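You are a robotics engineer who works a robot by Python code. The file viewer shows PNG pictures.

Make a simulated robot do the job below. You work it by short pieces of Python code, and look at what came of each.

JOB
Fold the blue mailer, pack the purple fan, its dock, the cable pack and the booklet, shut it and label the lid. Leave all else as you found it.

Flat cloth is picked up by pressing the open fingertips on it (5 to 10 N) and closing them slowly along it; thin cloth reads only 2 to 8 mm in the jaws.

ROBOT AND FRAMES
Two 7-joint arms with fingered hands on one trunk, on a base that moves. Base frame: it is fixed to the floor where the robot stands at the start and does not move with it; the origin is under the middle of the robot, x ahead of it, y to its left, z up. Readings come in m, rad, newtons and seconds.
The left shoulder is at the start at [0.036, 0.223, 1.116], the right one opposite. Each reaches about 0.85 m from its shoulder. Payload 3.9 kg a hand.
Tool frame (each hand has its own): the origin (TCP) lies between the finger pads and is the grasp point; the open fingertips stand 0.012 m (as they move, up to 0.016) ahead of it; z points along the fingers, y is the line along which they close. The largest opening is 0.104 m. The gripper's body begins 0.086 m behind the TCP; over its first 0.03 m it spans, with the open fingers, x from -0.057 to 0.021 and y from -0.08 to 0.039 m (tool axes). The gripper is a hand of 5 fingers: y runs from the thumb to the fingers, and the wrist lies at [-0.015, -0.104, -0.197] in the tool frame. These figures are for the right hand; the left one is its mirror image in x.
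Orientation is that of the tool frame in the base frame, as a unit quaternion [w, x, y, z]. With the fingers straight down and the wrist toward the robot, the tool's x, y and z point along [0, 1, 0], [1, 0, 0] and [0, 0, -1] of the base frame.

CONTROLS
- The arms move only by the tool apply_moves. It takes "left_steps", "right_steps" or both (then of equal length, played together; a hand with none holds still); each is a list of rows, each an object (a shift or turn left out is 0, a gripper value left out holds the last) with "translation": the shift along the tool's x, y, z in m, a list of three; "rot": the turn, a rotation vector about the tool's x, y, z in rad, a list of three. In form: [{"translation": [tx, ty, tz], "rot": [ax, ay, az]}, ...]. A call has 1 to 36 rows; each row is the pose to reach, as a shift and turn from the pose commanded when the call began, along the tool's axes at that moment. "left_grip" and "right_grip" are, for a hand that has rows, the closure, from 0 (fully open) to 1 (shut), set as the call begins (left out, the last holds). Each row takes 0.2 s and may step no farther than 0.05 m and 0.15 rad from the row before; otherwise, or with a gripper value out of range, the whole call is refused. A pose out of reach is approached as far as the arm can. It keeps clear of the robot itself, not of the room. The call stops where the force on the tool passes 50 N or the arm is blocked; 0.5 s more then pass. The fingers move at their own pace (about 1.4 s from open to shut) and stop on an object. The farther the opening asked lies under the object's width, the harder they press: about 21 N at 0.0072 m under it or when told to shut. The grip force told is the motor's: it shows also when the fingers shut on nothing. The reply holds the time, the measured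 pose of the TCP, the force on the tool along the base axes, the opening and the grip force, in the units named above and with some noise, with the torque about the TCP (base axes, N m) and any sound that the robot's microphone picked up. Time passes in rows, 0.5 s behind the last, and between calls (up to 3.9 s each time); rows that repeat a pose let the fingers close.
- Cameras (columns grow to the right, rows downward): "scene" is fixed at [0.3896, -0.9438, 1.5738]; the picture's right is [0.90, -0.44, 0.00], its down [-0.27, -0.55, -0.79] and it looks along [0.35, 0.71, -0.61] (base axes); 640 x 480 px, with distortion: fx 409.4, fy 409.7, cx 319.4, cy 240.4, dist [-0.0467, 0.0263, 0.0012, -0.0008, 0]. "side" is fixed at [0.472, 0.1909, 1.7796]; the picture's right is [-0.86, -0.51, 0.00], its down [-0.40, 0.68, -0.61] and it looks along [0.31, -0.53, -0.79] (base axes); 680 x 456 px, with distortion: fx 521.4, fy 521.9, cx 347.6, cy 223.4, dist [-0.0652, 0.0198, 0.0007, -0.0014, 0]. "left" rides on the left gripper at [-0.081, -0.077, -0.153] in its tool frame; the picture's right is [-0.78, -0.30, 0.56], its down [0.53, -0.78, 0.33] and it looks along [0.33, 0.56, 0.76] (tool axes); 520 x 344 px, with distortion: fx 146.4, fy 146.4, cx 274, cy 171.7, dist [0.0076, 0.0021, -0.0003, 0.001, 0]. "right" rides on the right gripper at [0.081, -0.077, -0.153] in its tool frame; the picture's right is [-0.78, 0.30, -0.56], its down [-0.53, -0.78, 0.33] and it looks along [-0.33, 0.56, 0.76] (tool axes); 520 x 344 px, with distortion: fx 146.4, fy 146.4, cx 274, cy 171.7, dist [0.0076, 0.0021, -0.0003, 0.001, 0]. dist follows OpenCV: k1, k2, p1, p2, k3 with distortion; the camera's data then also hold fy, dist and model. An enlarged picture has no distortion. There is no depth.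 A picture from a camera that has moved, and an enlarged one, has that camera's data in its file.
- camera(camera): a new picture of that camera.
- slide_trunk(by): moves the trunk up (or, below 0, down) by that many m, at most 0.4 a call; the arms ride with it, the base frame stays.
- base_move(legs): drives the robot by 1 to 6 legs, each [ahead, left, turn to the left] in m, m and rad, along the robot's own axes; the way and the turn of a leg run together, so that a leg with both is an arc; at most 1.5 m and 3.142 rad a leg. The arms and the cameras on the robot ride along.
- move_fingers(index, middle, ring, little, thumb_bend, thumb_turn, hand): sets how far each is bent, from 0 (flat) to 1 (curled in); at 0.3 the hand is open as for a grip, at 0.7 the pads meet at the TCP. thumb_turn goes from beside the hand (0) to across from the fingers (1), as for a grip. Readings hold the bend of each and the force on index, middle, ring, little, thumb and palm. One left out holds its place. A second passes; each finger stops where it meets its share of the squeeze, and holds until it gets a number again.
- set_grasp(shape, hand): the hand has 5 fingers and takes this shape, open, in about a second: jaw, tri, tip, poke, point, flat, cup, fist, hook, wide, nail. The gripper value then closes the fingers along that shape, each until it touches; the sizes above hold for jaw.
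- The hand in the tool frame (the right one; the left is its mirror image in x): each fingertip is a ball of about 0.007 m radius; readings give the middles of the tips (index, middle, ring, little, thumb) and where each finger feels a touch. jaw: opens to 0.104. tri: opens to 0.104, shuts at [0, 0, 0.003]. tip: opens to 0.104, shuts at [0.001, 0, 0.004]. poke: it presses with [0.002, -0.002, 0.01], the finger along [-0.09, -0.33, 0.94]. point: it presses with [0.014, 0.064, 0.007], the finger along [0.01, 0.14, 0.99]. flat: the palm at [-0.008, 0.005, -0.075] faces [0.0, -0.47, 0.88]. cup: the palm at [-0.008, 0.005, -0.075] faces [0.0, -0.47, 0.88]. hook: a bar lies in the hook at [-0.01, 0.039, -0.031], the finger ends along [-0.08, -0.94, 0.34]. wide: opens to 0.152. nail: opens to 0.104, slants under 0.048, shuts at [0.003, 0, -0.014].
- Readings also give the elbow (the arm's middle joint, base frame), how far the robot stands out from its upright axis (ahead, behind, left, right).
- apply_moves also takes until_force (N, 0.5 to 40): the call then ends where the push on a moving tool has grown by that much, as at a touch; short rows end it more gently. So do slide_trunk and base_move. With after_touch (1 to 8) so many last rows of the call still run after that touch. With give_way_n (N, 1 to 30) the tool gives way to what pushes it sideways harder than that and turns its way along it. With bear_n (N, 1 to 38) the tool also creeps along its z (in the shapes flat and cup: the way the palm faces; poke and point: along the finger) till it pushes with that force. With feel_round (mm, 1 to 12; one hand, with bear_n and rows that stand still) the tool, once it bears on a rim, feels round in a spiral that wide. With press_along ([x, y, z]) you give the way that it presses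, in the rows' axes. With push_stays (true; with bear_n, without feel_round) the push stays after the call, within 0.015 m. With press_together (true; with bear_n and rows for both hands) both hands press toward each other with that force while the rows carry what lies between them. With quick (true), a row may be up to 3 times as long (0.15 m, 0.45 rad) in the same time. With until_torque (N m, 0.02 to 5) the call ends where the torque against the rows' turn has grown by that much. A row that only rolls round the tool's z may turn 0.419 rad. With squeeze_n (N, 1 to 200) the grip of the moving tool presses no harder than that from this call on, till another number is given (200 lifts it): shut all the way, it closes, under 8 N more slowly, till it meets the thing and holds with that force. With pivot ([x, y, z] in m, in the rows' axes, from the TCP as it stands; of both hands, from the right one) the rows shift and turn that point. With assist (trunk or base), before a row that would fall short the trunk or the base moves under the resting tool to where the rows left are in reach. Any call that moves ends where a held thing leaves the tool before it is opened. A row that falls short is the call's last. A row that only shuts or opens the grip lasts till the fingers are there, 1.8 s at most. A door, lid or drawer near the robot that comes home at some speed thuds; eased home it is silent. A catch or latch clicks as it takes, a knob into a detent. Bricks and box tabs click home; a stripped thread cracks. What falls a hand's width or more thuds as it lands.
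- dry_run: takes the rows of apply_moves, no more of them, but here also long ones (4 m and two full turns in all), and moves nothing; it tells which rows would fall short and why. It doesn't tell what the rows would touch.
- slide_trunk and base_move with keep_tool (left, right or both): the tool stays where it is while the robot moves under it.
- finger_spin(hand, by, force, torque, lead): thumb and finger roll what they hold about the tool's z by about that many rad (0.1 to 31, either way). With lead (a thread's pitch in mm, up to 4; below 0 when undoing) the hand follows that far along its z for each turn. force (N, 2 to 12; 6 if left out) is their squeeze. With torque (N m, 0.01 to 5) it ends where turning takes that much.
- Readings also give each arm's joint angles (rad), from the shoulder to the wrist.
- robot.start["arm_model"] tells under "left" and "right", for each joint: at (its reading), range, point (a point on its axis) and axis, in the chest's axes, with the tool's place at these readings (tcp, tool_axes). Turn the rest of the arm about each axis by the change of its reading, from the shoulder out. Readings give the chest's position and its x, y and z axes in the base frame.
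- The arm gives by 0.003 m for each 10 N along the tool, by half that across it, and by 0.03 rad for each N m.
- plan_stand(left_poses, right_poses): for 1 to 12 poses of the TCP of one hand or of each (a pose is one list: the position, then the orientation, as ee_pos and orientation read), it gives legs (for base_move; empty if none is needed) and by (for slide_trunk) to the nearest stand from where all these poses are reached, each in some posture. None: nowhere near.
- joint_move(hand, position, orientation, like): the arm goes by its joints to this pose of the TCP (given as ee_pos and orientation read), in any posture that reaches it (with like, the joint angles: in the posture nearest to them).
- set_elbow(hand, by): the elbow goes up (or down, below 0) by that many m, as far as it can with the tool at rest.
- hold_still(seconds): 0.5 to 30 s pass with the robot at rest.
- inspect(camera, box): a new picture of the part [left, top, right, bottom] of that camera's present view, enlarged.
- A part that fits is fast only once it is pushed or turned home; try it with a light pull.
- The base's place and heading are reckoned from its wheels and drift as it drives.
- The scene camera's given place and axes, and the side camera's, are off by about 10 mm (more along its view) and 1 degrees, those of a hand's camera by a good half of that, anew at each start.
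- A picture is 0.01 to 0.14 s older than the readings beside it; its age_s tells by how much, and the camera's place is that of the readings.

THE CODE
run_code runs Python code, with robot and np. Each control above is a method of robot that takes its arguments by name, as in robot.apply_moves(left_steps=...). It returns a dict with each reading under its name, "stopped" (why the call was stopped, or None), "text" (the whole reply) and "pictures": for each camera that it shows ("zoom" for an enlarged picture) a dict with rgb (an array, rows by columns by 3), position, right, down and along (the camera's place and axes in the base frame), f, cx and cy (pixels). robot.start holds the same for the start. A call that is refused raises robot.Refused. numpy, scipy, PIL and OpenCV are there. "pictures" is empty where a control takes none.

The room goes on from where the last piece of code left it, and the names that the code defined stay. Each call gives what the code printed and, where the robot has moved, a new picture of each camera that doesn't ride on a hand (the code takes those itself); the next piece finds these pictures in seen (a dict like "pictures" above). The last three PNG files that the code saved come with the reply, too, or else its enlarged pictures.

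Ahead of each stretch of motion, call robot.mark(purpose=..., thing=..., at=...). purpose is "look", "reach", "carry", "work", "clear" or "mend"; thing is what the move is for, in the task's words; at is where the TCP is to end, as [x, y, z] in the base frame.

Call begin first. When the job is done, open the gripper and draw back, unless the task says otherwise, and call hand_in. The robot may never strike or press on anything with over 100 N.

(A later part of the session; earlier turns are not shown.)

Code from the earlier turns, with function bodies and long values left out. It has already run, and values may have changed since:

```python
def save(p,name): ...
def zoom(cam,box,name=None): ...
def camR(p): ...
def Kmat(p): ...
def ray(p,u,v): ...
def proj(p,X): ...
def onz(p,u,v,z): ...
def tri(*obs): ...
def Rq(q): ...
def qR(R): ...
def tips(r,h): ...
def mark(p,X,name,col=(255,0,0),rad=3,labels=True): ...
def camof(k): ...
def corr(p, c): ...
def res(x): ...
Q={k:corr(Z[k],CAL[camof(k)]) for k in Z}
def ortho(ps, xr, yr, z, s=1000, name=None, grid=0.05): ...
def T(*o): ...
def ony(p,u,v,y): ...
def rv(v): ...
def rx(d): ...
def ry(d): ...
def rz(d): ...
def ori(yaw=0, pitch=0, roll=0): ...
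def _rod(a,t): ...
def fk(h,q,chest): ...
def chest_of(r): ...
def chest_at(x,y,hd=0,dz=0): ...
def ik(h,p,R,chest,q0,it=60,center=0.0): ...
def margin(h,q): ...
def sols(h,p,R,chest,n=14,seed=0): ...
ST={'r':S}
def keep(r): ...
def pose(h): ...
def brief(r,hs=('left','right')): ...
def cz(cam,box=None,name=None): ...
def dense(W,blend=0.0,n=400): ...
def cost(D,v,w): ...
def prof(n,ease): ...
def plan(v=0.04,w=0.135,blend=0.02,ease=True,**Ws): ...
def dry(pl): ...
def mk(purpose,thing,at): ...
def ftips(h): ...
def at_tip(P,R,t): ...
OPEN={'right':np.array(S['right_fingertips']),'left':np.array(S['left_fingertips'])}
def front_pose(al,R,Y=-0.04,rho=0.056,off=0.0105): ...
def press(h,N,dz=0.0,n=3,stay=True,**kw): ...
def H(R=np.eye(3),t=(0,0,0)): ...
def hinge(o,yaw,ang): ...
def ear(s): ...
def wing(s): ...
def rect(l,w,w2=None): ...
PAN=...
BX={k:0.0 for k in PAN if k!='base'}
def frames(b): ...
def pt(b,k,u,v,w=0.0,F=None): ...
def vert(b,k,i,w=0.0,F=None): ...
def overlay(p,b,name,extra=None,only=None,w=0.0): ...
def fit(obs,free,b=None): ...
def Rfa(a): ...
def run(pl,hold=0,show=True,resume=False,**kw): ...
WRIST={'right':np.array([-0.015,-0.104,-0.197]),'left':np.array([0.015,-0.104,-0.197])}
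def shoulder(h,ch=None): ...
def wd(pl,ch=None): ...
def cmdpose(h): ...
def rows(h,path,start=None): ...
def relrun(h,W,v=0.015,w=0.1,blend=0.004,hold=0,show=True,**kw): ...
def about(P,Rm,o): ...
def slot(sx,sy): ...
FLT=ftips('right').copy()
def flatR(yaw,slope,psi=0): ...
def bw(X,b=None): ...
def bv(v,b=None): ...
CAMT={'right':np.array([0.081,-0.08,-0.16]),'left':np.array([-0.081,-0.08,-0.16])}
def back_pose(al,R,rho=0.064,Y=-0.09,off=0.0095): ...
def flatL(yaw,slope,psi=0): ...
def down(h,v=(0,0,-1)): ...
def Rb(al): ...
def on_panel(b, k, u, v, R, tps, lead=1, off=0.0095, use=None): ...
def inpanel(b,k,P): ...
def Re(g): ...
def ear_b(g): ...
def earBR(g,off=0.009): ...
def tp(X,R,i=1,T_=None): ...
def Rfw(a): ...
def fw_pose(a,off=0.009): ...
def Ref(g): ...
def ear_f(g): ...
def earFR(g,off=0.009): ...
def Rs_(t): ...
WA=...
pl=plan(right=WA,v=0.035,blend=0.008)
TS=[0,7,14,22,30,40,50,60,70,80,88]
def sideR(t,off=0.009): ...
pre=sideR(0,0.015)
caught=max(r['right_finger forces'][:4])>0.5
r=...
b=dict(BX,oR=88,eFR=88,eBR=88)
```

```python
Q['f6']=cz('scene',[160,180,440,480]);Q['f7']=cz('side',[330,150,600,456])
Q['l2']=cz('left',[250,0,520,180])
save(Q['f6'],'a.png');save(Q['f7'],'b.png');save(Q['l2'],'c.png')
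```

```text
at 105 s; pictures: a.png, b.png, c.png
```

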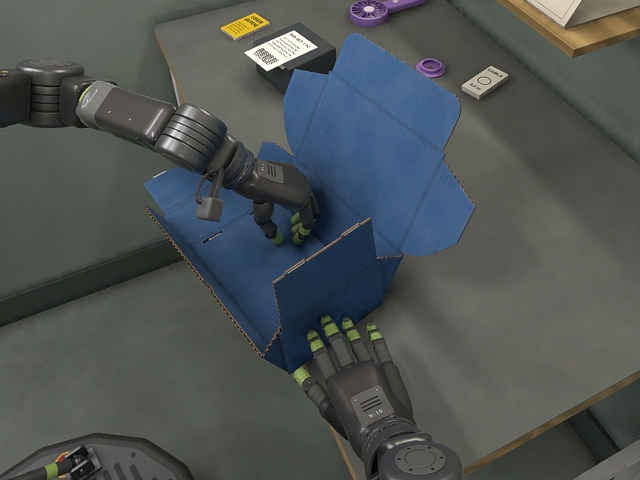

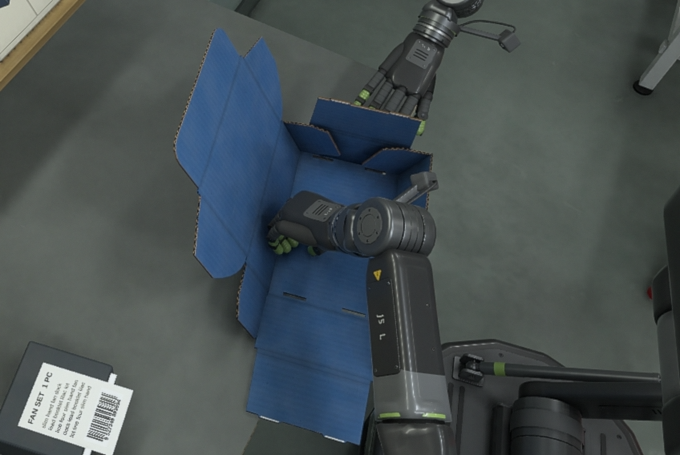

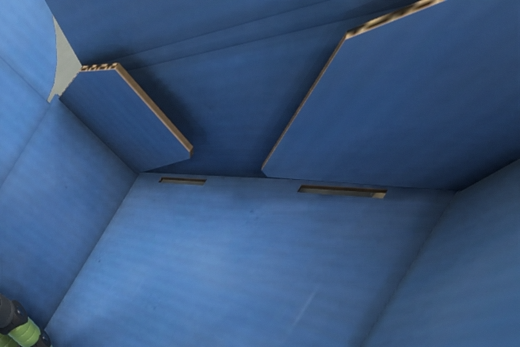

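```python
obs=[('f6','wR',5,475,207),('f6','lid',2,442,152),('f6','lid',1,330,73),('f6','wL',5,294,69),('f6','iL',1,144,182),('f6','base',slot(-1,1),211,238),('f6','iR',1,370,218),('f6','iR',2,273,283),('f6','front',1,263,356),('f6','eFL',3,145,207),
('f7','iL',2,247,409),('f7','iL',1,359,443),('f7','base',slot(1,1),295,297),('f7','base',slot(-1,1),354,313),('f7','iR',1,317,98),('f7','iR',2,420,121),('f7','wR',5,261,39),('f7','wL',5,193,252),('f7','eBR',3,327,130),('f7','eBR',2,342,154),('f7','eFR',3,383,149),('f7','eFR',2,362,164),('f7','front',1,432,154),('f7','base',slot(1,-1),321,157),('f7','base',slot(-1,-1),375,171)]
bt=fit(obs,['x','y','yaw','back','lid','front','oR','eBR','eFR'],dict(BX,oR=90,eFR=90,eBR=90))
overlay(Q['f6'],bt,'a.png');overlay(Q['f7'],bt,'b.png');overlay(Q['l2'],bt,'c.png')
```

```text
{'x': 0.5321, 'y': -0.4025, 'yaw': 14.0, 'back': 60.6, 'lid': 2.1, 'front': 66.3, 'oR': 97.6, 'eBR': 100.6, 'eFR': 105.9} res mm [ 1.6  1.   3.   4.3 -1.5 -2.1  0.6  0.3 -1.1  4.8  3.3 -0.2 -0.2 -0.8  0.1 -1.  -0.9  2.5  0.7 -3.6 -1.7  2.7  0.4  2.8 -1.1 -0.2 -1.1 -0.3  0.5 -0.4  1.7
 -0.5 -0.8 -4.1  2.1  3.9  1.6  1.5 -3.3 -2.2 -0.1  0.1 -0.2 -0.   0.1 -0.3  2.1  3.  -0.7  0.3]
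at 105 s; pictures: a.png, b.png, c.png
```

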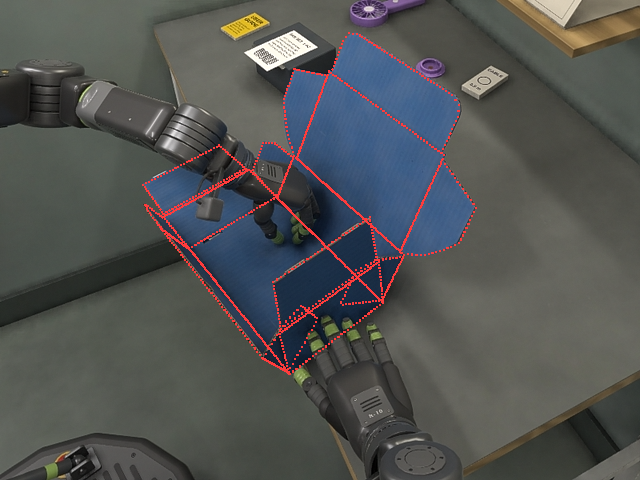

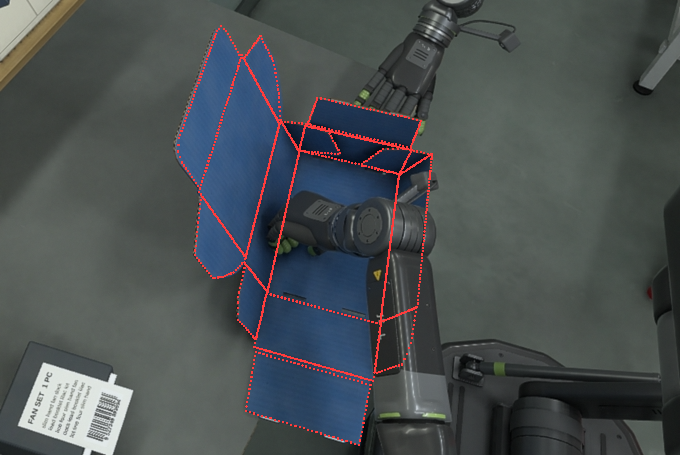

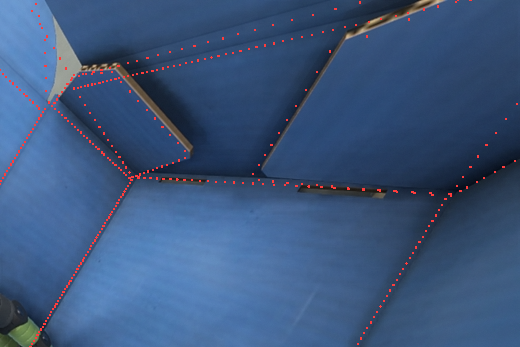

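```python
BX.update({k:bt[k] for k in('x','y','yaw','back','lid','front')});BX.update(oR=97,eBR=100,eFR=105)
def bori(yaw=0,pitch=0,roll=0): return rz(BX['yaw'])@ori(yaw,pitch,roll)
def roll_b(phi,th=90,side='R'):
    h1=min(phi*0.7,90);b=dict(BX);b.update({'o'+side:th,'s'+side:h1,'i'+side:phi-h1});return b
OR=OPEN['right']
def rollpose(phi):
    R=bori(np.interp(phi,[0,45,90,140],[5,10,20,22]),np.interp(phi,[0,45,90,140],[38,31,13,0]),np.interp(phi,[0,45,90,140],[30,18,0,-22]))
    b=roll_b(phi);lead=0 if phi<=90 else 2
    u=np.interp(phi,[0,60,90],[0.048,0.056,0.069]) if phi<=90 else np.interp(phi,[90,140],[0.0375,0.052])
    p,R=on_panel(b,'iR',u,0,R,OR,lead=lead,use=[0,1,2,3],off=0.0085)
    th=inpanel(BX,'base',p+R@OR[4])[0];return (p+bv([-0.089-th[0],0,0]),R)
def lidpose(back,lidang,pitch,rho=0.163,Y=0.0):
    return (pt(dict(BX,back=back,lid=lidang),'lid',rho,Y),bori(-8,pitch))
KEY={'left':[lidpose(61,2,-16),lidpose(88,5,5)],'right':[rollpose(0),rollpose(45),rollpose(90),rollpose(140),(bw([0.0,-0.121,0.025]),bori(90,0))]}
for phi in (0,20,45,70,90,105,120,140):
    p,R=rollpose(phi);P=p+OR@R.T;print(phi,inpanel(roll_b(phi),'iR',P[:4]).round(3).tolist(),'thumb',inpanel(BX,'base',P[4]).round(3))
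for st in [(0.075,-0.436,12.6,0),(0.075,-0.436,12.6,0.14),(0.075,-0.436,0,0.14),(0.05,-0.40,0,0.14),(0.05,-0.40,0,0.0),(0.06,-0.36,-5,0.1)]:
    ch=chest_at(*st);print(st,{h:[round(float(np.linalg.norm(p+R@WRIST[h]-shoulder(h,ch))),2) for p,R in KEY[h]] for h in KEY})
print(robot.plan_stand(left_poses=[[*p,*qR(R)] for p,R in KEY['left']],right_poses=[[*p,*qR(R)] for p,R in KEY['right']])['text'])
```

```text
0 [[0.048, 0.006, -0.009], [0.039, 0.009, -0.023], [0.033, 0.008, -0.039], [0.038, -0.004, -0.06]] thumb [[-0.089 -0.112  0.068]]
20 [[0.051, 0.009, -0.008], [0.038, 0.013, -0.02], [0.029, 0.013, -0.034], [0.028, 0.002, -0.056]] thumb [[-0.089 -0.105  0.072]]
45 [[0.054, 0.012, -0.008], [0.039, 0.017, -0.015], [0.026, 0.018, -0.026], [0.018, 0.009, -0.047]] thumb [[-0.089 -0.096  0.07 ]]
70 [[0.06, 0.016, -0.009], [0.045, 0.022, -0.011], [0.029, 0.025, -0.018], [0.017, 0.021, -0.038]] thumb [[-0.089 -0.097  0.07 ]]
90 [[0.069, 0.016, -0.01], [0.054, 0.023, -0.008], [0.038, 0.028, -0.012], [0.022, 0.027, -0.031]] thumb [[-0.089 -0.096  0.066]]
105 [[0.073, 0.016, -0.012], [0.058, 0.024, -0.009], [0.042, 0.028, -0.01], [0.024, 0.028, -0.026]] thumb [[-0.089 -0.095  0.056]]
120 [[0.077, 0.016, -0.015], [0.063, 0.024, -0.009], [0.046, 0.029, -0.008], [0.026, 0.029, -0.022]] thumb [[-0.089 -0.096  0.046]]
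140 [[0.081, 0.017, -0.02], [0.068, 0.025, -0.012], [0.052, 0.03, -0.008], [0.03, 0.03, -0.018]] thumb [[-0.089 -0.101  0.033]]
(0.075, -0.436, 12.6, 0) {'left': [0.63, 0.47], 'right': [0.24, 0.23, 0.26, 0.29, 0.45]}
(0.075, -0.436, 12.6, 0.14) {'left': [0.62, 0.45], 'right': [0.34, 0.32, 0.33, 0.36, 0.5]}
(0.075, -0.436, 0, 0.14) {'left': [0.57, 0.41], 'right': [0.37, 0.36, 0.37, 0.4, 0.54]}
(0.05, -0.4, 0, 0.14) {'left': [0.61, 0.45], 'right': [0.39, 0.37, 0.38, 0.41, 0.57]}
(0.05, -0.4, 0, 0.0) {'left': [0.62, 0.46], 'right': [0.3, 0.3, 0.33, 0.35, 0.52]}
(0.06, -0.36, -5, 0.1) {'left': [0.59, 0.44], 'right': [0.37, 0.36, 0.37, 0.38, 0.56]}
legs: [[0.075, -0.075, 0.0], [0.0, 0.0, -0.262]]
by: 0.1
at 105 s; pictures: scene, side
```

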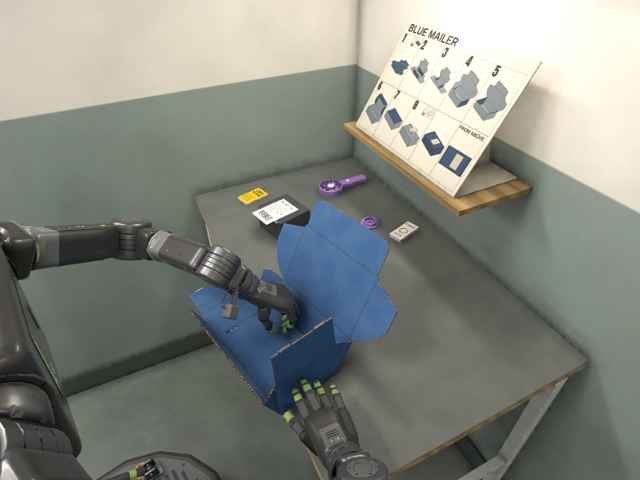

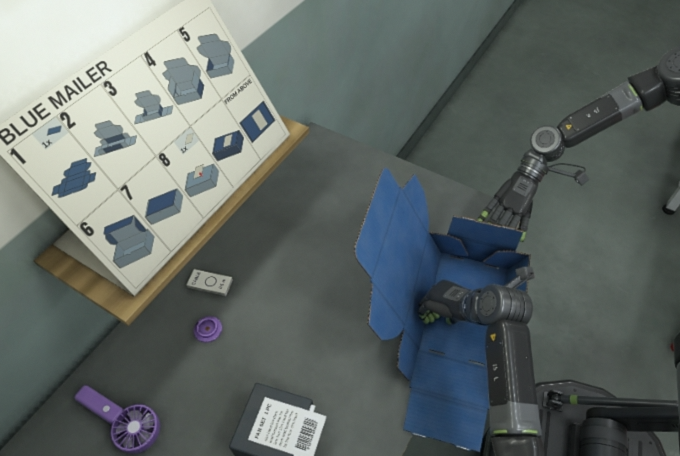

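```python
WA=[tp([-0.014,-0.16,0.056],flatR(BX['yaw']+72,14,-5)),tp([-0.022,-0.215,0.058],flatR(BX['yaw']+55,10,-8)),tp([-0.035,-0.275,0.088],flatR(BX['yaw']+28,4,-20))]
pl=plan(right=WA,v=0.025,blend=0.01);wd(pl);dry(pl)
p,R=WA[-1];print('jaw tips there',inpanel(BX,'base',p+OR@R.T).round(3),(p+OR@R.T).round(3))
```

```text
right wrist dist [0.42 0.44 0.42 0.41 0.39 0.37 0.35 0.33 0.33]
9 rows: every row is in reach
right fingertips at the last pose, as now bent (base frame): [[0.542, -0.673, 0.882], [0.565, -0.68, 0.891], [0.573, -0.704, 0.893], [0.568, -0.735, 0.906], [0.491, -0.684, 0.876]]
jaw tips there [[-0.065 -0.292  0.046]
 [-0.056 -0.305  0.051]
 [-0.05  -0.318  0.06 ]
 [-0.055 -0.33   0.08 ]
 [-0.147 -0.364  0.003]] [[ 0.539 -0.701  0.847]
 [ 0.552 -0.712  0.852]
 [ 0.561 -0.723  0.861]
 [ 0.559 -0.736  0.881]
 [ 0.478 -0.791  0.804]]
at 105 s; pictures: scene, side
```

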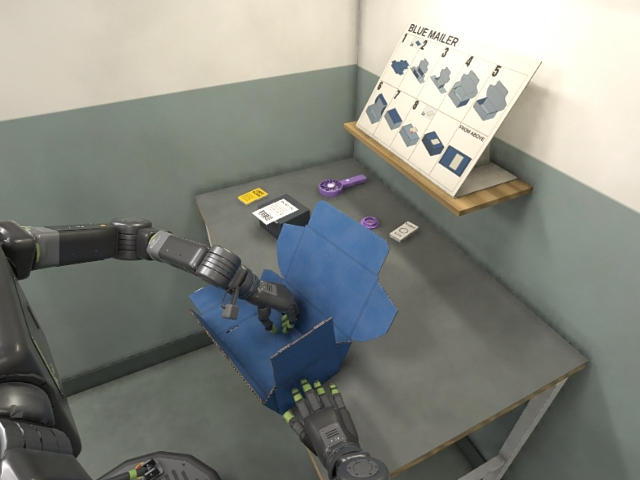

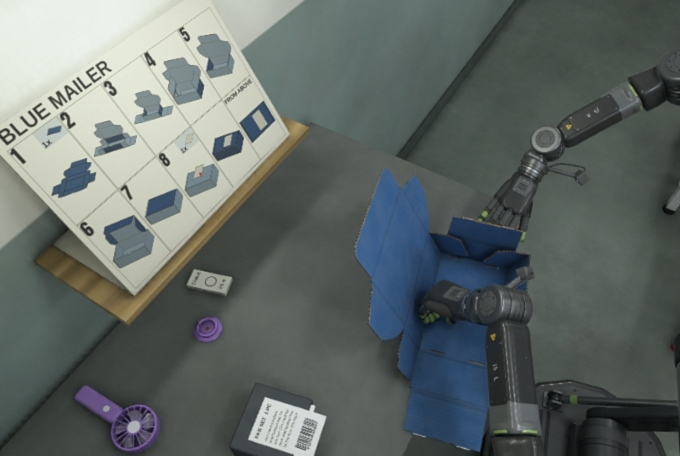

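```python
mk('clear','right side wall',WA[-1][0])
r=run(pl);assert not r['stopped']
mk('reach','lid of the mailer',pose('left')[0]+[0,0,0.14])
r=keep(robot.slide_trunk(by=0.14,keep_tool='right'));brief(r);print(r['chest position'],r['chest axes'],r['trunk travel left (down, up)'])
r=keep(robot.set_grasp(shape='jaw',hand='right'))
b=dict(BX,oR=45,eBR=70,eFR=68)
Q['f6']=cz('scene',[160,180,440,480]);Q['f7']=cz('side',[330,150,600,456])
overlay(Q['f6'],b,'a.png');overlay(Q['f7'],b,'b.png');Q['r1']=cz('right',None,'c.png')
```

```text
t 107.2 stopped: None
  left pos [0.56, -0.3585, 0.8134] F [3.0, 0.3, 18.9] T [-0.09, 0.01, 0.04] w 0.0136 g 0.0 ff [7.9, 1.3, 0.1, 0.0, 9.9, 0.0] q [1.11, 0.36, -1.25, 1.79, 0.61, -1.3, 0.81]
  right pos [0.5083, -0.7505, 0.8272] F [0.2, -0.7, 0.5] T [-0.03, -0.03, 0.0] w 0.0961 g 0.1 ff [0.1, 0.0, 0.1, 0.1, 0.1, 0.1] q [-0.99, 0.97, 0.72, 2.2, -1.57, 0.33, 2.22]
   left_still pressing with 18
   left_touch [[-0.0105, 0.0129, 0.012], [0.0074, 0.0112, 0.0111], None, None, [-0.0043, -0.0132, 0.0108]]
   right joints allow a turn about the tool's z of [0.0, -4.363]
  err right [-1.  -3.  -1.2] mm [-0.1 -0.1  0. ] deg
t 109.8 stopped: None
  left pos [0.5564, -0.3576, 0.941] F [-0.3, -0.5, -0.3] T [-0.03, -0.01, -0.01] w 0.014 g 0.1 ff [0.0, 0.0, 0.0, 0.0, 0.1, 0.0] q [0.8, 0.23, -0.96, 1.68, 0.48, -1.37, 0.53]
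  right pos [0.5081, -0.7493, 0.8259] F [0.7, 1.0, 0.7] T [0.0, -0.01, 0.0] w 0.0961 g 0.0 ff [0.0, 0.0, 0.0, 0.0, 0.1, 0.0] q [-0.59, 0.78, 0.2, 1.8, -1.35, 0.35, 1.62]
[0.0482, -0.4431, 1.2617] [[0.9759, 0.2183, -0.0015], [-0.2183, 0.9759, 0.0017], [0.0018, -0.0014, 1.0]] [-0.375, 0.016]
at 111 s; pictures: scene, side, a.png, b.png, c.png
```

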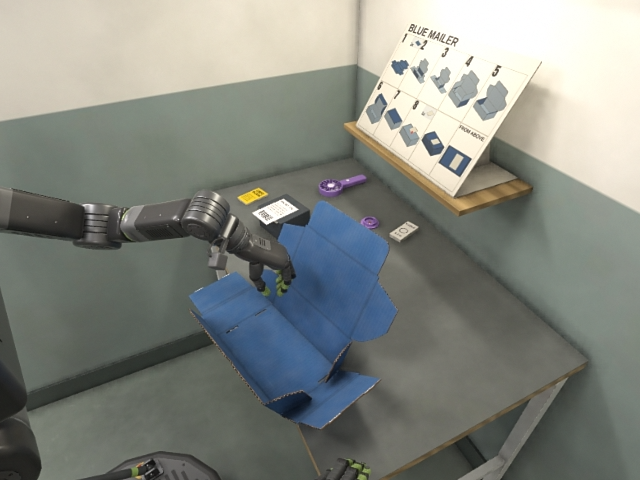

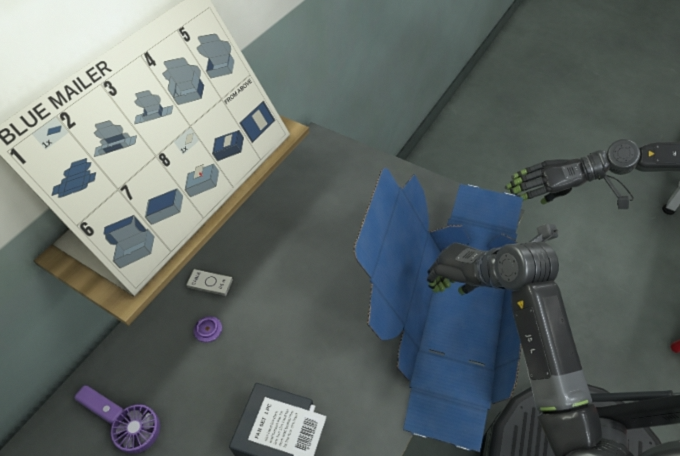

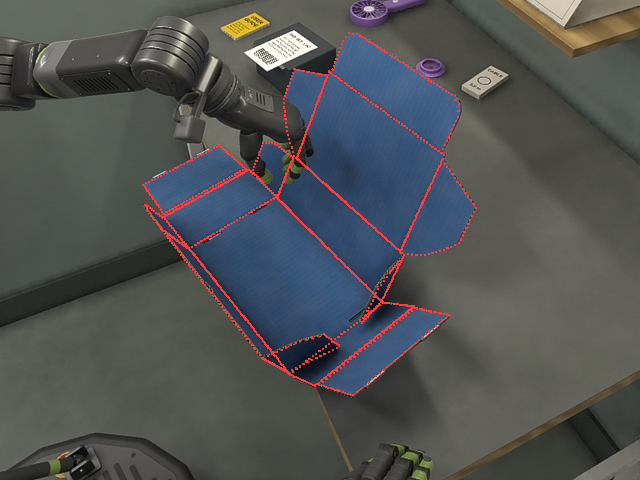

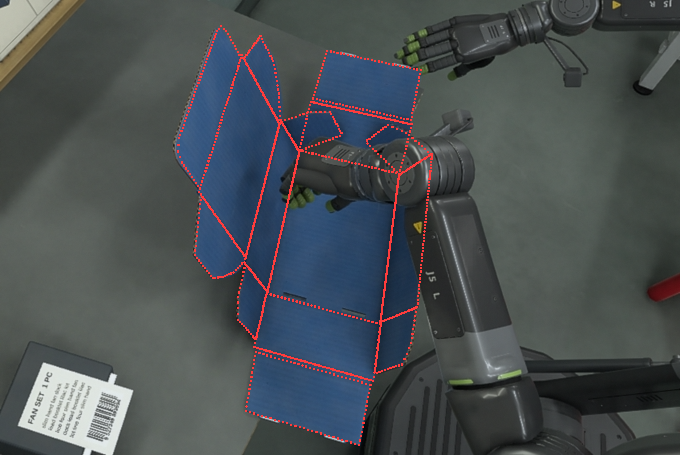

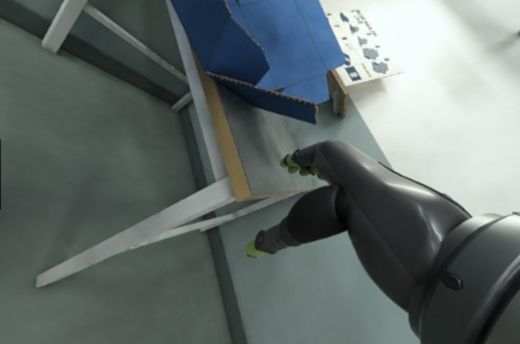

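```python
BX.update(oR=45,eBR=70,eFR=68)
mk('reach','lid of the mailer',pose('left')[0])
r=keep(robot.base_move(legs=[[0.025,0.0,-0.17]],keep_tool='both'));brief(r);print(r['robot x, y, heading'],r['chest position'])
print({h:[round(float(np.linalg.norm(p+R@WRIST[h]-shoulder(h))),2) for p,R in KEY[h]] for h in KEY})
TL=tips(r,'left');TR=tips(r,'right')
Q['d1']=cz('scene',[225,245,325,320]); mark(Q['d1'],TL,'a.png')
Q['d2']=cz('side',[480,140,600,220]); mark(Q['d2'],TR,'b.png')
Q['l1']=cz('left',None);overlay(Q['l1'],BX,'c.png')
```

```text
t 113.0 stopped: None
  left pos [0.5559, -0.3575, 0.9414] F [0.0, 0.2, -0.4] T [0.01, 0.02, 0.0] w 0.014 g 0.0 ff [0.1, 0.1, 0.0, 0.0, 0.0, 0.0] q [0.68, 0.42, -0.88, 1.93, 0.43, -1.47, 0.66]
  right pos [0.5101, -0.749, 0.8267] F [0.1, 0.6, 0.0] T [0.02, 0.03, 0.0] w 0.0969 g 0.1 ff [0.0, 0.0, 0.0, 0.0, 0.1, 0.1] q [-0.38, 0.83, -0.02, 1.78, -1.44, 0.39, 1.7]
[0.1006, -0.4349, 0.049] [0.0717, -0.4341, 1.2614]
{'left': [0.59, 0.42], 'right': [0.37, 0.35, 0.36, 0.4, 0.54]}
at 115 s; pictures: scene, side, a.png, b.png, c.png
```

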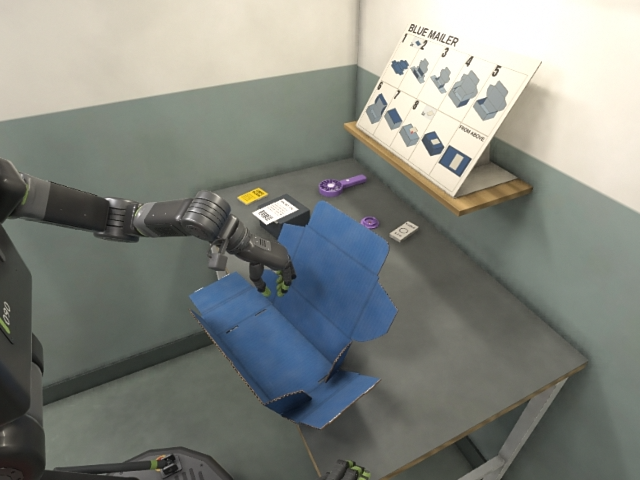

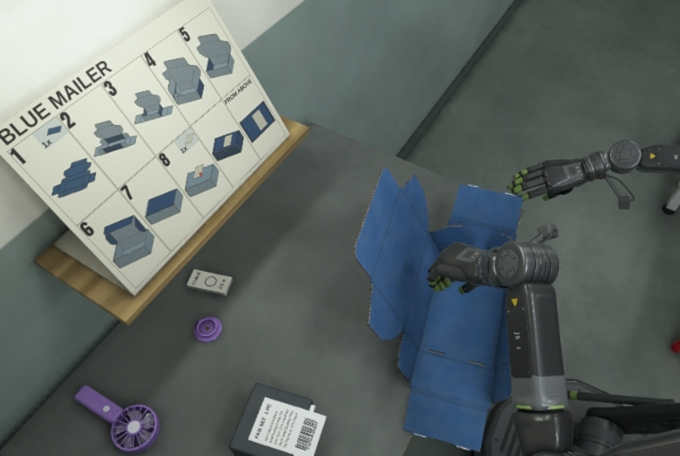

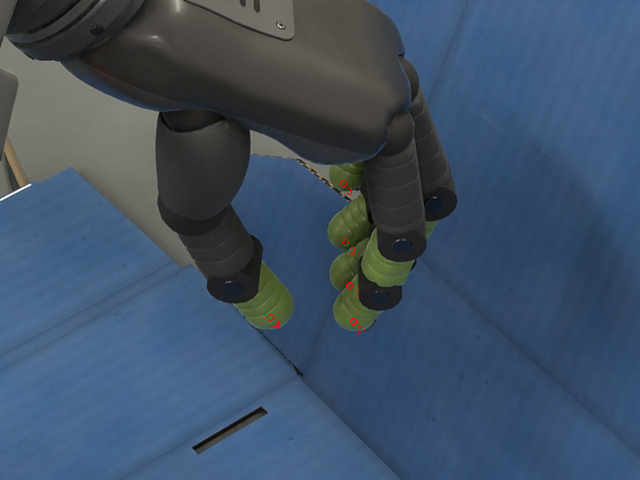

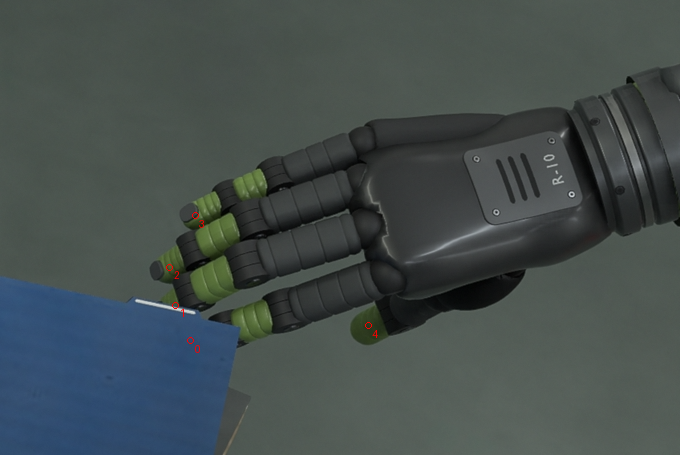

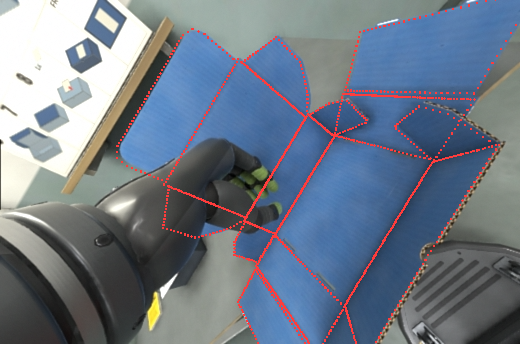

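```python
OR=ftips('right').copy();print(OR)
def rollpose(phi,dx=0.0,th=90,b=None):
    R=bori(np.interp(phi,[0,45,90,140],[6,10,19,21]),np.interp(phi,[0,45,90,140],[43,36,16,-5]),np.interp(phi,[0,45,90,140],[30,18,0,-22]))
    b=b or roll_b(phi,th);lead=0 if phi<=90 else 2
    u=np.interp(phi,[0,60,90],[0.046,0.055,0.068]) if phi<=90 else np.interp(phi,[90,140],[0.037,0.052])
    p,R=on_panel(b,'iR',u,0,R,OR,lead=lead,use=[0,1,2,3],off=0.0085)
    t_=inpanel(BX,'base',p+R@OR[4])[0];return (p+bv([-0.0885+dx-t_[0],0,0]),R)
def raisepose(th,off=0.0085):
    R=bori(np.interp(th,[45,90],[13,6]),43,np.interp(th,[45,90],[36,30]))
    return on_panel(roll_b(0,th),'iR',0.046,-0.044,R,OR,lead=0,use=[0,1,2,3],off=off)
pre=raisepose(45,0.02)
WR=[(pre[0]+bv([-0.012,-0.018,-0.012]),pre[1]),pre]
Ltop=(bw([0.197,-0.015,0.293]),bori(-8,4));Lp=lidpose(61,2,-15,Y=-0.015)
WL=[(bw([0.075,0.02,0.225]),bori(-18,4)),(bw([0.15,-0.008,0.295]),bori(-10,6)),Ltop,Lp]
pl=plan(left=WL,right=WR,v=0.03,blend=0.008);wd(pl);dry(pl)
OL=np.array([[-0.006,0.044,0.004],[0.028,0.044,0],[0,-0.044,0.003]])
for (p,R),(p2,R2) in zip(pl['left'],pl['right']): print(inpanel(BX,'lid',p+OL@R.T)[:,[0,2]].round(3).tolist(),'| R',inpanel(BX,'iR',p2+OR[:2]@R2.T).round(3).tolist(),(p2+R2@OR[4]).round(3))
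for th in (45,60,75,90):
    p,R=raisepose(th);print(th,inpanel(BX,'base',p+OR[[0,4]]@R.T).round(3).tolist())
for phi in (0,20,45,70,90,105,120,140):
    p,R=rollpose(phi);P=p+OR@R.T;print(phi,inpanel(roll_b(phi),'iR',P[:4]).round(3).tolist(),'thumb',inpanel(BX,'base',P[4]).round(3))
```

```text
[[ 0.0058  0.0563  0.0042]
 [-0.0107  0.0594  0.0036]
 [-0.0272  0.06   -0.0002]
 [-0.043   0.0571 -0.0191]
 [-0.0003 -0.0596  0.001 ]]
left wrist dist [0.4  0.4  0.4  0.41 0.43 0.44 0.46 0.49 0.52 0.54 0.56 0.58 0.59]
right wrist dist [0.43 0.43 0.44 0.44 0.44 0.45 0.45 0.45 0.45 0.45 0.46 0.45 0.44]
13 rows: every row is in reach
left fingertips at the last pose, as now bent (base frame): [[0.731, -0.375, 1.009], [0.729, -0.358, 1.009], [0.73, -0.342, 1.012], [0.733, -0.326, 1.023], [0.705, -0.372, 1.017]]
right fingertips at the last pose, as now bent (base frame): [[0.544, -0.639, 0.882], [0.552, -0.651, 0.872], [0.557, -0.665, 0.866], [0.553, -0.69, 0.866], [0.449, -0.642, 0.816]]
[[0.052, 0.073], [0.063, 0.06], [0.018, 0.139]] | R [[0.064, -0.064, -0.087], [0.077, -0.055, -0.091]] [ 0.476 -0.787  0.801]
[[0.077, 0.072], [0.087, 0.061], [0.04, 0.14]] | R [[0.063, -0.063, -0.081], [0.076, -0.054, -0.086]] [ 0.472 -0.778  0.8  ]
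[[0.105, 0.072], [0.115, 0.063], [0.066, 0.141]] | R [[0.062, -0.062, -0.075], [0.075, -0.053, -0.082]] [ 0.469 -0.766  0.798]
[[0.134, 0.072], [0.143, 0.064], [0.093, 0.142]] | R [[0.062, -0.061, -0.07], [0.074, -0.053, -0.078]] [ 0.465 -0.754  0.797]
[[0.161, 0.064], [0.169, 0.058], [0.118, 0.135]] | R [[0.061, -0.06, -0.065], [0.072, -0.052, -0.074]] [ 0.462 -0.742  0.796]
[[0.187, 0.054], [0.194, 0.049], [0.143, 0.126]] | R [[0.06, -0.059, -0.06], [0.07, -0.052, -0.071]] [ 0.459 -0.73   0.796]
[[0.213, 0.045], [0.219, 0.041], [0.167, 0.117]] | R [[0.058, -0.058, -0.056], [0.068, -0.051, -0.068]] [ 0.455 -0.718  0.796]
[[0.237, 0.033], [0.243, 0.03], [0.191, 0.105]] | R [[0.057, -0.058, -0.052], [0.066, -0.051, -0.065]] [ 0.452 -0.705  0.797]
[[0.249, 0.008], [0.255, 0.006], [0.204, 0.082]] | R [[0.055, -0.057, -0.048], [0.063, -0.051, -0.062]] [ 0.449 -0.693  0.798]
[[0.239, -0.015], [0.244, -0.017], [0.2, 0.062]] | R [[0.053, -0.056, -0.045], [0.06, -0.051, -0.06]] [ 0.447 -0.68   0.799]
[[0.208, -0.027], [0.214, -0.029], [0.178, 0.054]] | R [[0.051, -0.056, -0.042], [0.056, -0.051, -0.057]] [ 0.444 -0.667  0.801]
[[0.182, -0.036], [0.188, -0.04], [0.16, 0.047]] | R [[0.048, -0.049, -0.029], [0.052, -0.044, -0.044]] [ 0.447 -0.65   0.809]
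[[0.168, -0.041], [0.174, -0.045], [0.151, 0.043]] | R [[0.046, -0.044, -0.02], [0.051, -0.039, -0.035]] [ 0.45  -0.642  0.814]
45 [[-0.044, -0.224, 0.087], [-0.138, -0.205, 0.021]]
60 [[-0.044, -0.198, 0.109], [-0.136, -0.177, 0.042]]
75 [[-0.044, -0.168, 0.124], [-0.135, -0.145, 0.056]]
90 [[-0.044, -0.134, 0.131], [-0.134, -0.11, 0.062]]
0 [[0.046, 0.001, -0.009], [0.04, 0.005, -0.024], [0.034, 0.004, -0.04], [0.037, -0.008, -0.061]] thumb [[-0.088 -0.11   0.062]]
20 [[0.049, 0.005, -0.008], [0.039, 0.009, -0.022], [0.03, 0.009, -0.036], [0.027, -0.002, -0.058]] thumb [[-0.089 -0.103  0.066]]
45 [[0.053, 0.008, -0.008], [0.04, 0.013, -0.018], [0.026, 0.014, -0.028], [0.017, 0.004, -0.049]] thumb [[-0.089 -0.093  0.063]]
70 [[0.059, 0.014, -0.009], [0.045, 0.021, -0.013], [0.03, 0.025, -0.02], [0.015, 0.019, -0.04]] thumb [[-0.088 -0.095  0.065]]
90 [[0.068, 0.016, -0.008], [0.053, 0.024, -0.01], [0.038, 0.029, -0.014], [0.02, 0.026, -0.031]] thumb [[-0.089 -0.094  0.061]]
105 [[0.072, 0.017, -0.009], [0.058, 0.025, -0.009], [0.041, 0.031, -0.01], [0.022, 0.029, -0.025]] thumb [[-0.088 -0.094  0.055]]
120 [[0.076, 0.018, -0.012], [0.062, 0.026, -0.009], [0.046, 0.032, -0.008], [0.025, 0.032, -0.021]] thumb [[-0.088 -0.094  0.05 ]]
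140 [[0.081, 0.019, -0.018], [0.068, 0.027, -0.012], [0.052, 0.033, -0.008], [0.029, 0.035, -0.018]] thumb [[-0.089 -0.096  0.043]]
at 118 s; pictures: scene, side
```

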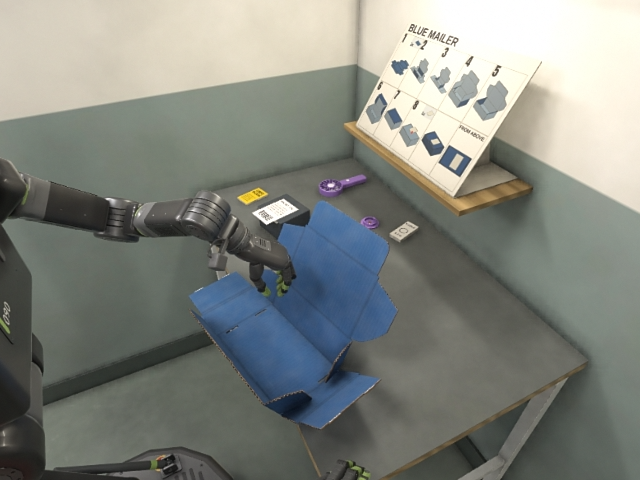

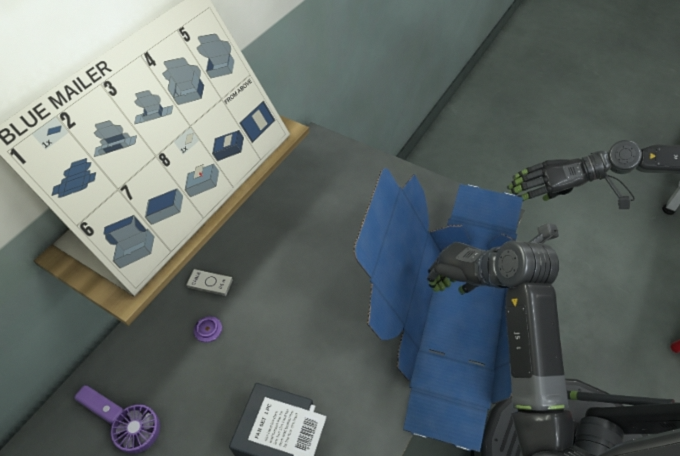

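```python
import inspect as _I
print(BX)
print(pose('left'),pose('right'))
p=cz('scene',[160,180,440,480]); Q['s_a']=p; overlay(p,BX,'a_scene.png')
p=cz('side',[330,150,600,456]); Q['d_a']=p; overlay(p,BX,'a_side.png')
```

```text
{'front': 66.34440381460078, 'back': 60.63396142010748, 'eFR': 68, 'eFL': 0.0, 'eBL': 0.0, 'eBR': 70, 'lid': 2.079034036814923, 'wL': 0.0, 'wR': 0.0, 'tuck': 0.0, 'oL': 0.0, 'sL': 0.0, 'iL': 0.0, 'oR': 45, 'sR': 0.0, 'iR': 0.0, 'x': 0.5320917668584686, 'y': -0.40248550859414367, 'z': 0.8013, 'yaw': 14.034314228486664, 'tx': 0.0, 'ty': 0}
(array([ 0.5559, -0.3575,  0.9414]), array([[ 0.2869,  0.958 ,  0.0032],
       [ 0.958 , -0.2869,  0.0024],
       [ 0.0032,  0.0024, -1.    ]])) (array([ 0.5101, -0.749 ,  0.8267]), array([[-0.6427,  0.5653,  0.5171],
       [ 0.6865,  0.7245,  0.0612],
       [-0.3401,  0.3943, -0.8537]]))
at 120 s; pictures: a_scene.png, a_side.png
```

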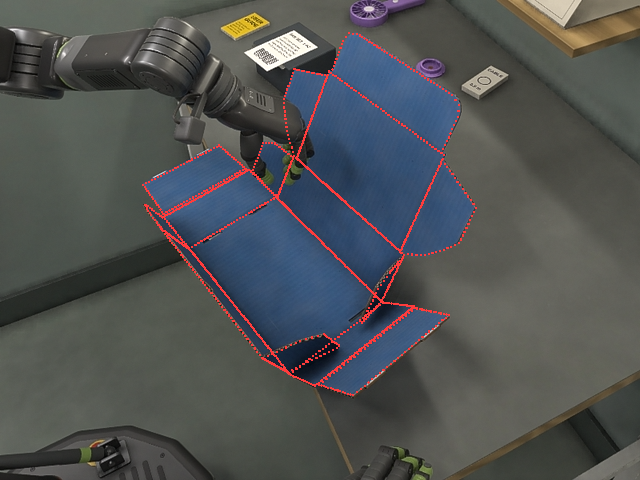

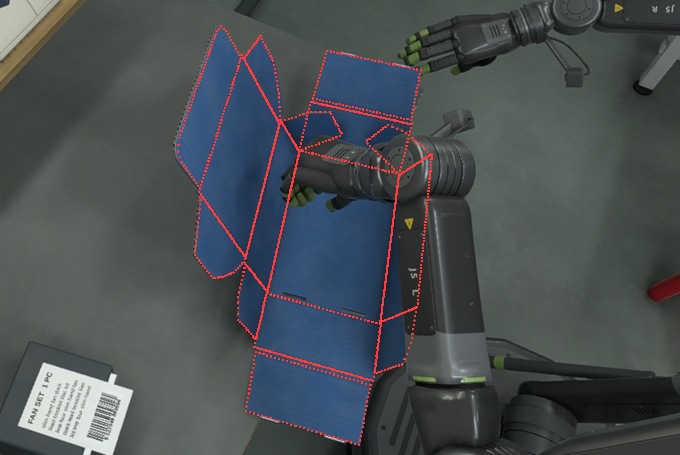

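```python
def show(W,h=None):
    for p,R in W:
        print(inpanel(BX,'base',p)[0].round(4), 'world',p.round(4),'z',(rz(-BX['yaw'])@R[:,2]).round(2),'y',(rz(-BX['yaw'])@R[:,1]).round(2))
show(WL);print();show(WR);print(len(pl['left']))
print(OR, OPEN)
for k,v in PAN.items(): print(k,v[0],np.round(v[1],4),v[2],np.round(v[3],4).tolist())
print(ST['r']['text'])
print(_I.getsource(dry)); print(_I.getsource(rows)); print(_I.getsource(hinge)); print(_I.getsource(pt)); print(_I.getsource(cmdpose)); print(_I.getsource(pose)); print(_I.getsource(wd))
```

```text
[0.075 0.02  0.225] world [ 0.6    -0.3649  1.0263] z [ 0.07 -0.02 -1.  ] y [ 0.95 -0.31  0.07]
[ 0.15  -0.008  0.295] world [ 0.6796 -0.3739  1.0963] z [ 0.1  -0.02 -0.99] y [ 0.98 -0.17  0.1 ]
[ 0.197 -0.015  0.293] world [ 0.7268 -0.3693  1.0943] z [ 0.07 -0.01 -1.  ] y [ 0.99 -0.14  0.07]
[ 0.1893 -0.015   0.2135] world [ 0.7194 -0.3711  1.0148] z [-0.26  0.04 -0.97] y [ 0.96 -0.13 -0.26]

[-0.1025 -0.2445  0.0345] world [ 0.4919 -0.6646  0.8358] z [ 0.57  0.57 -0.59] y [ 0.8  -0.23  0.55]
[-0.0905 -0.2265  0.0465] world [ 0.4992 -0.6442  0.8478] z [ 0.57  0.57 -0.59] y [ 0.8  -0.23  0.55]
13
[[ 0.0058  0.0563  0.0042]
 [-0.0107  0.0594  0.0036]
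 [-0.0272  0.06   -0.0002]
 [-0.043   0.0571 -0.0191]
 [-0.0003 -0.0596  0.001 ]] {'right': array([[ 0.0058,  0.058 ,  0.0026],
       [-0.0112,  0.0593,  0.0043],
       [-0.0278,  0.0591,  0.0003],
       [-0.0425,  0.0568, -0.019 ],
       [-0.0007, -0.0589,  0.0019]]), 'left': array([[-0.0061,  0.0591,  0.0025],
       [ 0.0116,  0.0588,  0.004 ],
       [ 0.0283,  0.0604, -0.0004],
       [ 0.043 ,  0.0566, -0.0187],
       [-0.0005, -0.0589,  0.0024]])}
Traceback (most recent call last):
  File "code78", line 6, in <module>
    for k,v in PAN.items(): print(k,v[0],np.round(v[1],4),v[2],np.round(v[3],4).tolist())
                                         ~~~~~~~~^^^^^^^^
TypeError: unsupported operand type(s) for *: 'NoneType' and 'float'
at 120 s; pictures: none, as the robot has not moved
```

```python
WL2=[(p.copy(),R) for p,R in WL]
WL2[1]=(WL[1][0]+[0,0,0.008],WL[1][1]);WL2[2]=(WL[2][0]+[0,0,0.006],WL[2][1])
pl=plan(left=WL2,right=WR)
dry(pl)
b=BX
for p,R in pl['left']:
    tt=p+OPEN['left']@R.T
    print(inpanel(b,'lid',tt[[1,4]]).round(3).tolist())
```

```text
10 rows: every row is in reach
left fingertips at the last pose, as now bent (base frame): [[0.731, -0.375, 1.009], [0.729, -0.358, 1.009], [0.73, -0.342, 1.012], [0.733, -0.326, 1.023], [0.705, -0.372, 1.017]]
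right fingertips at the last pose, as now bent (base frame): [[0.544, -0.639, 0.882], [0.552, -0.651, 0.872], [0.557, -0.665, 0.866], [0.553, -0.69, 0.866], [0.449, -0.642, 0.816]]
[[0.067, 0.017, 0.054], [0.017, 0.062, 0.151]]
[[0.102, 0.015, 0.054], [0.048, 0.052, 0.153]]
[[0.142, 0.012, 0.053], [0.084, 0.04, 0.153]]
[[0.18, 0.007, 0.046], [0.119, 0.027, 0.146]]
[[0.216, 0.0, 0.035], [0.155, 0.014, 0.135]]
[[0.25, -0.006, 0.019], [0.188, 0.002, 0.119]]
[[0.258, -0.011, -0.017], [0.201, -0.006, 0.086]]
[[0.223, -0.012, -0.039], [0.18, -0.007, 0.071]]
[[0.19, -0.011, -0.052], [0.159, -0.007, 0.063]]
[[0.172, -0.011, -0.058], [0.148, -0.007, 0.058]]
at 123 s; pictures: scene, side
```

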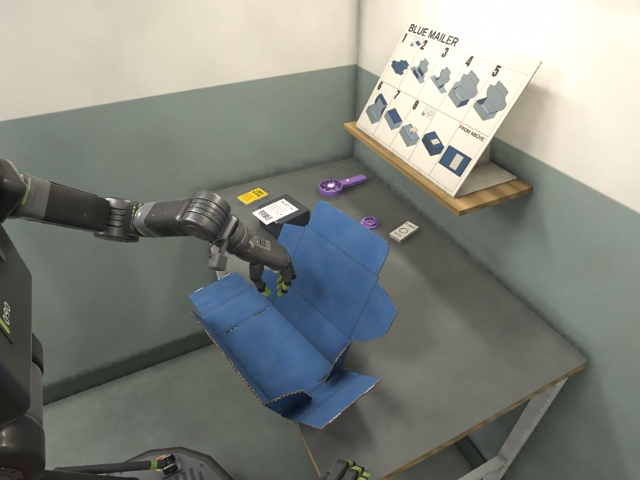

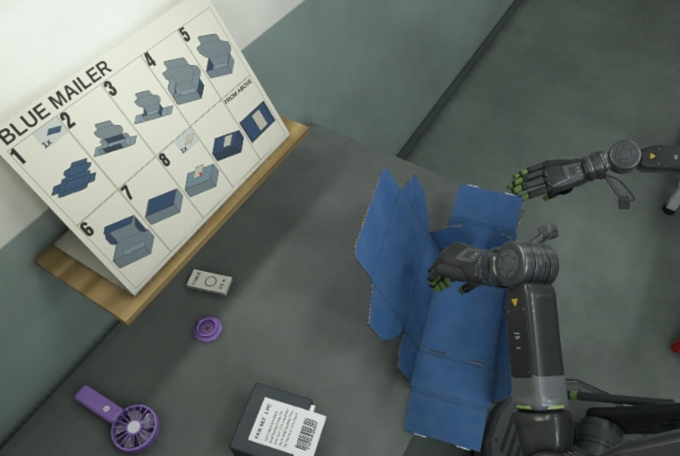

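```python
pl=plan(left=WL2,right=WR,v=0.032)
mk('reach','blue mailer',Lp[0])
r=run(pl,left_grip=0.25)
p=cz('scene',[160,140,440,440]); Q['s_a']=p; overlay(p,BX,'a_scene.png',extra=np.r_[tips(r,'left'),tips(r,'right')])
p=cz('side',[330,130,600,436]); Q['d_a']=p; overlay(p,BX,'a_side.png',extra=np.r_[tips(r,'left'),tips(r,'right')])
print(inpanel(BX,'lid',tips(r,'left')).round(4))
```

```text
t 127.1 stopped: None
  left pos [0.7187, -0.3705, 1.0169] F [-0.5, -0.5, 0.5] T [-0.03, 0.02, 0.0] w 0.0773 g 0.0 ff [0.1, 0.0, 0.0, 0.0, 0.0, 0.0] q [1.24, 0.01, -0.85, 0.89, 0.59, -1.55, 0.67]
  right pos [0.499, -0.6454, 0.8465] F [-0.3, 0.2, 0.7] T [0.0, 0.0, 0.02] w 0.0969 g 0.1 ff [0.0, 0.1, 0.0, 0.0, 0.0, 0.1] q [-0.37, 0.49, 0.01, 1.72, -0.96, 0.47, 1.98]
   left joints allow a turn about the tool's z of [1.047, -0.698]
   right joints allow a turn about the tool's z of [3.142, -4.712]
  err left [-0.7  0.6  2.1] mm [-0.  -0.4 -0.1] deg
  err right [-0.2 -1.2 -1.3] mm [0.1 0.1 0.2] deg
[[ 0.1701 -0.0262 -0.0421]
 [ 0.1715 -0.0097 -0.0442]
 [ 0.177   0.0064 -0.0454]
 [ 0.1896  0.0214 -0.042 ]
 [ 0.1516 -0.0077  0.0478]]
at 128 s; pictures: scene, side, a_scene.png, a_side.png
```

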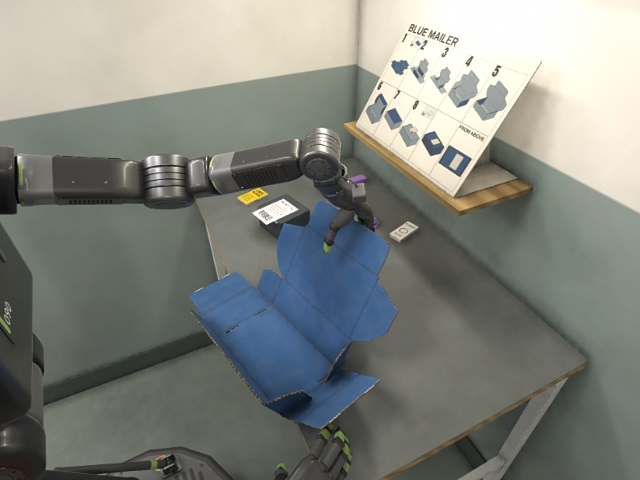

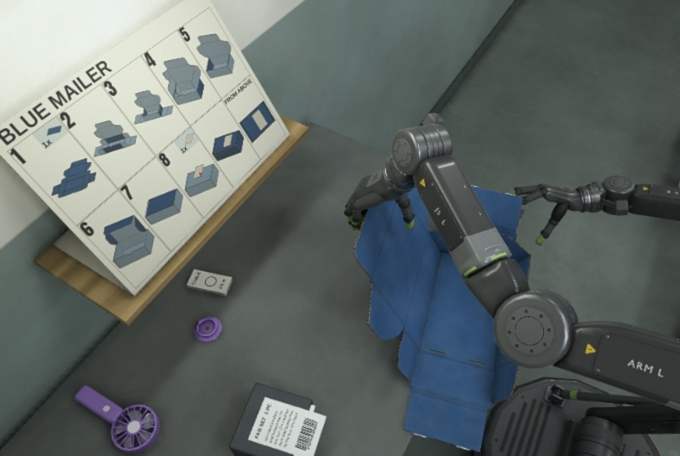

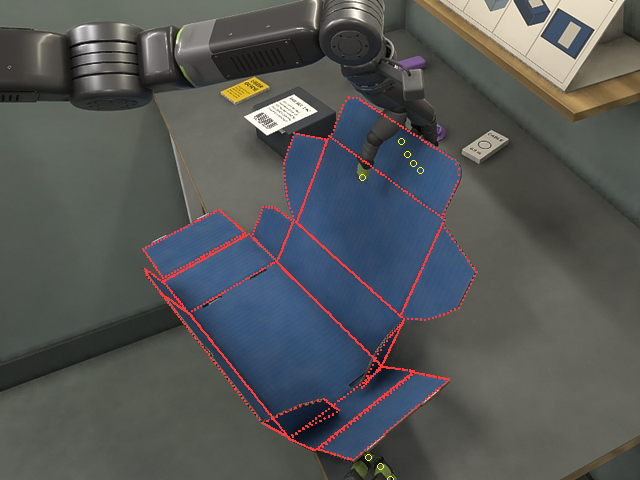

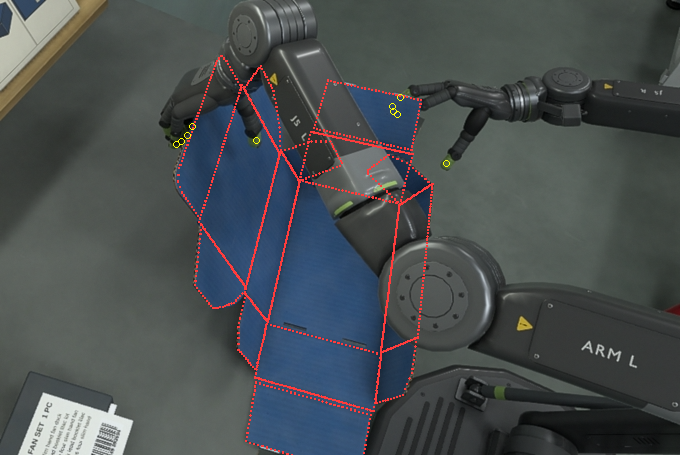

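```python
mk('work','blue mailer',lidpose(88,5,5,Y=-0.015)[0])
r=keep(robot.apply_moves(left_steps=[{'translation':[0,0,0]}],left_grip=1.0));brief(r,('left',))
print(inpanel(BX,'lid',tips(r,'left')).round(4), inpanel(BX,'lid',pose('left')[0]).round(4))
```

```text
t 132.4 stopped: None
  left pos [0.7185, -0.3709, 1.0165] F [-0.1, -0.1, 0.7] T [0.01, 0.09, 0.05] w 0.0 g 20.9 ff [10.8, 2.3, 0.3, 0.0, 13.5, 0.0] q [1.24, 0.0, -0.85, 0.89, 0.59, -1.55, 0.67]
   left_mean force [-0.07, -0.18, 0.06]
   left_touch [[-0.0083, -0.002, 0.0031], [0.0105, -0.0041, 0.002], None, None, [0.0001, -0.0067, 0.0045]]
   right_mean force [-0.13, -0.01, 0.12]
   left joints allow a turn about the tool's z of [1.047, -0.698]
[[ 0.1606 -0.0224 -0.0002]
 [ 0.1622 -0.0037 -0.0009]
 [ 0.165   0.0125 -0.0013]
 [ 0.187   0.0216 -0.041 ]
 [ 0.1592 -0.0152  0.0133]] [[ 0.1642 -0.0146  0.0028]]
at 133 s; pictures: scene, side
```

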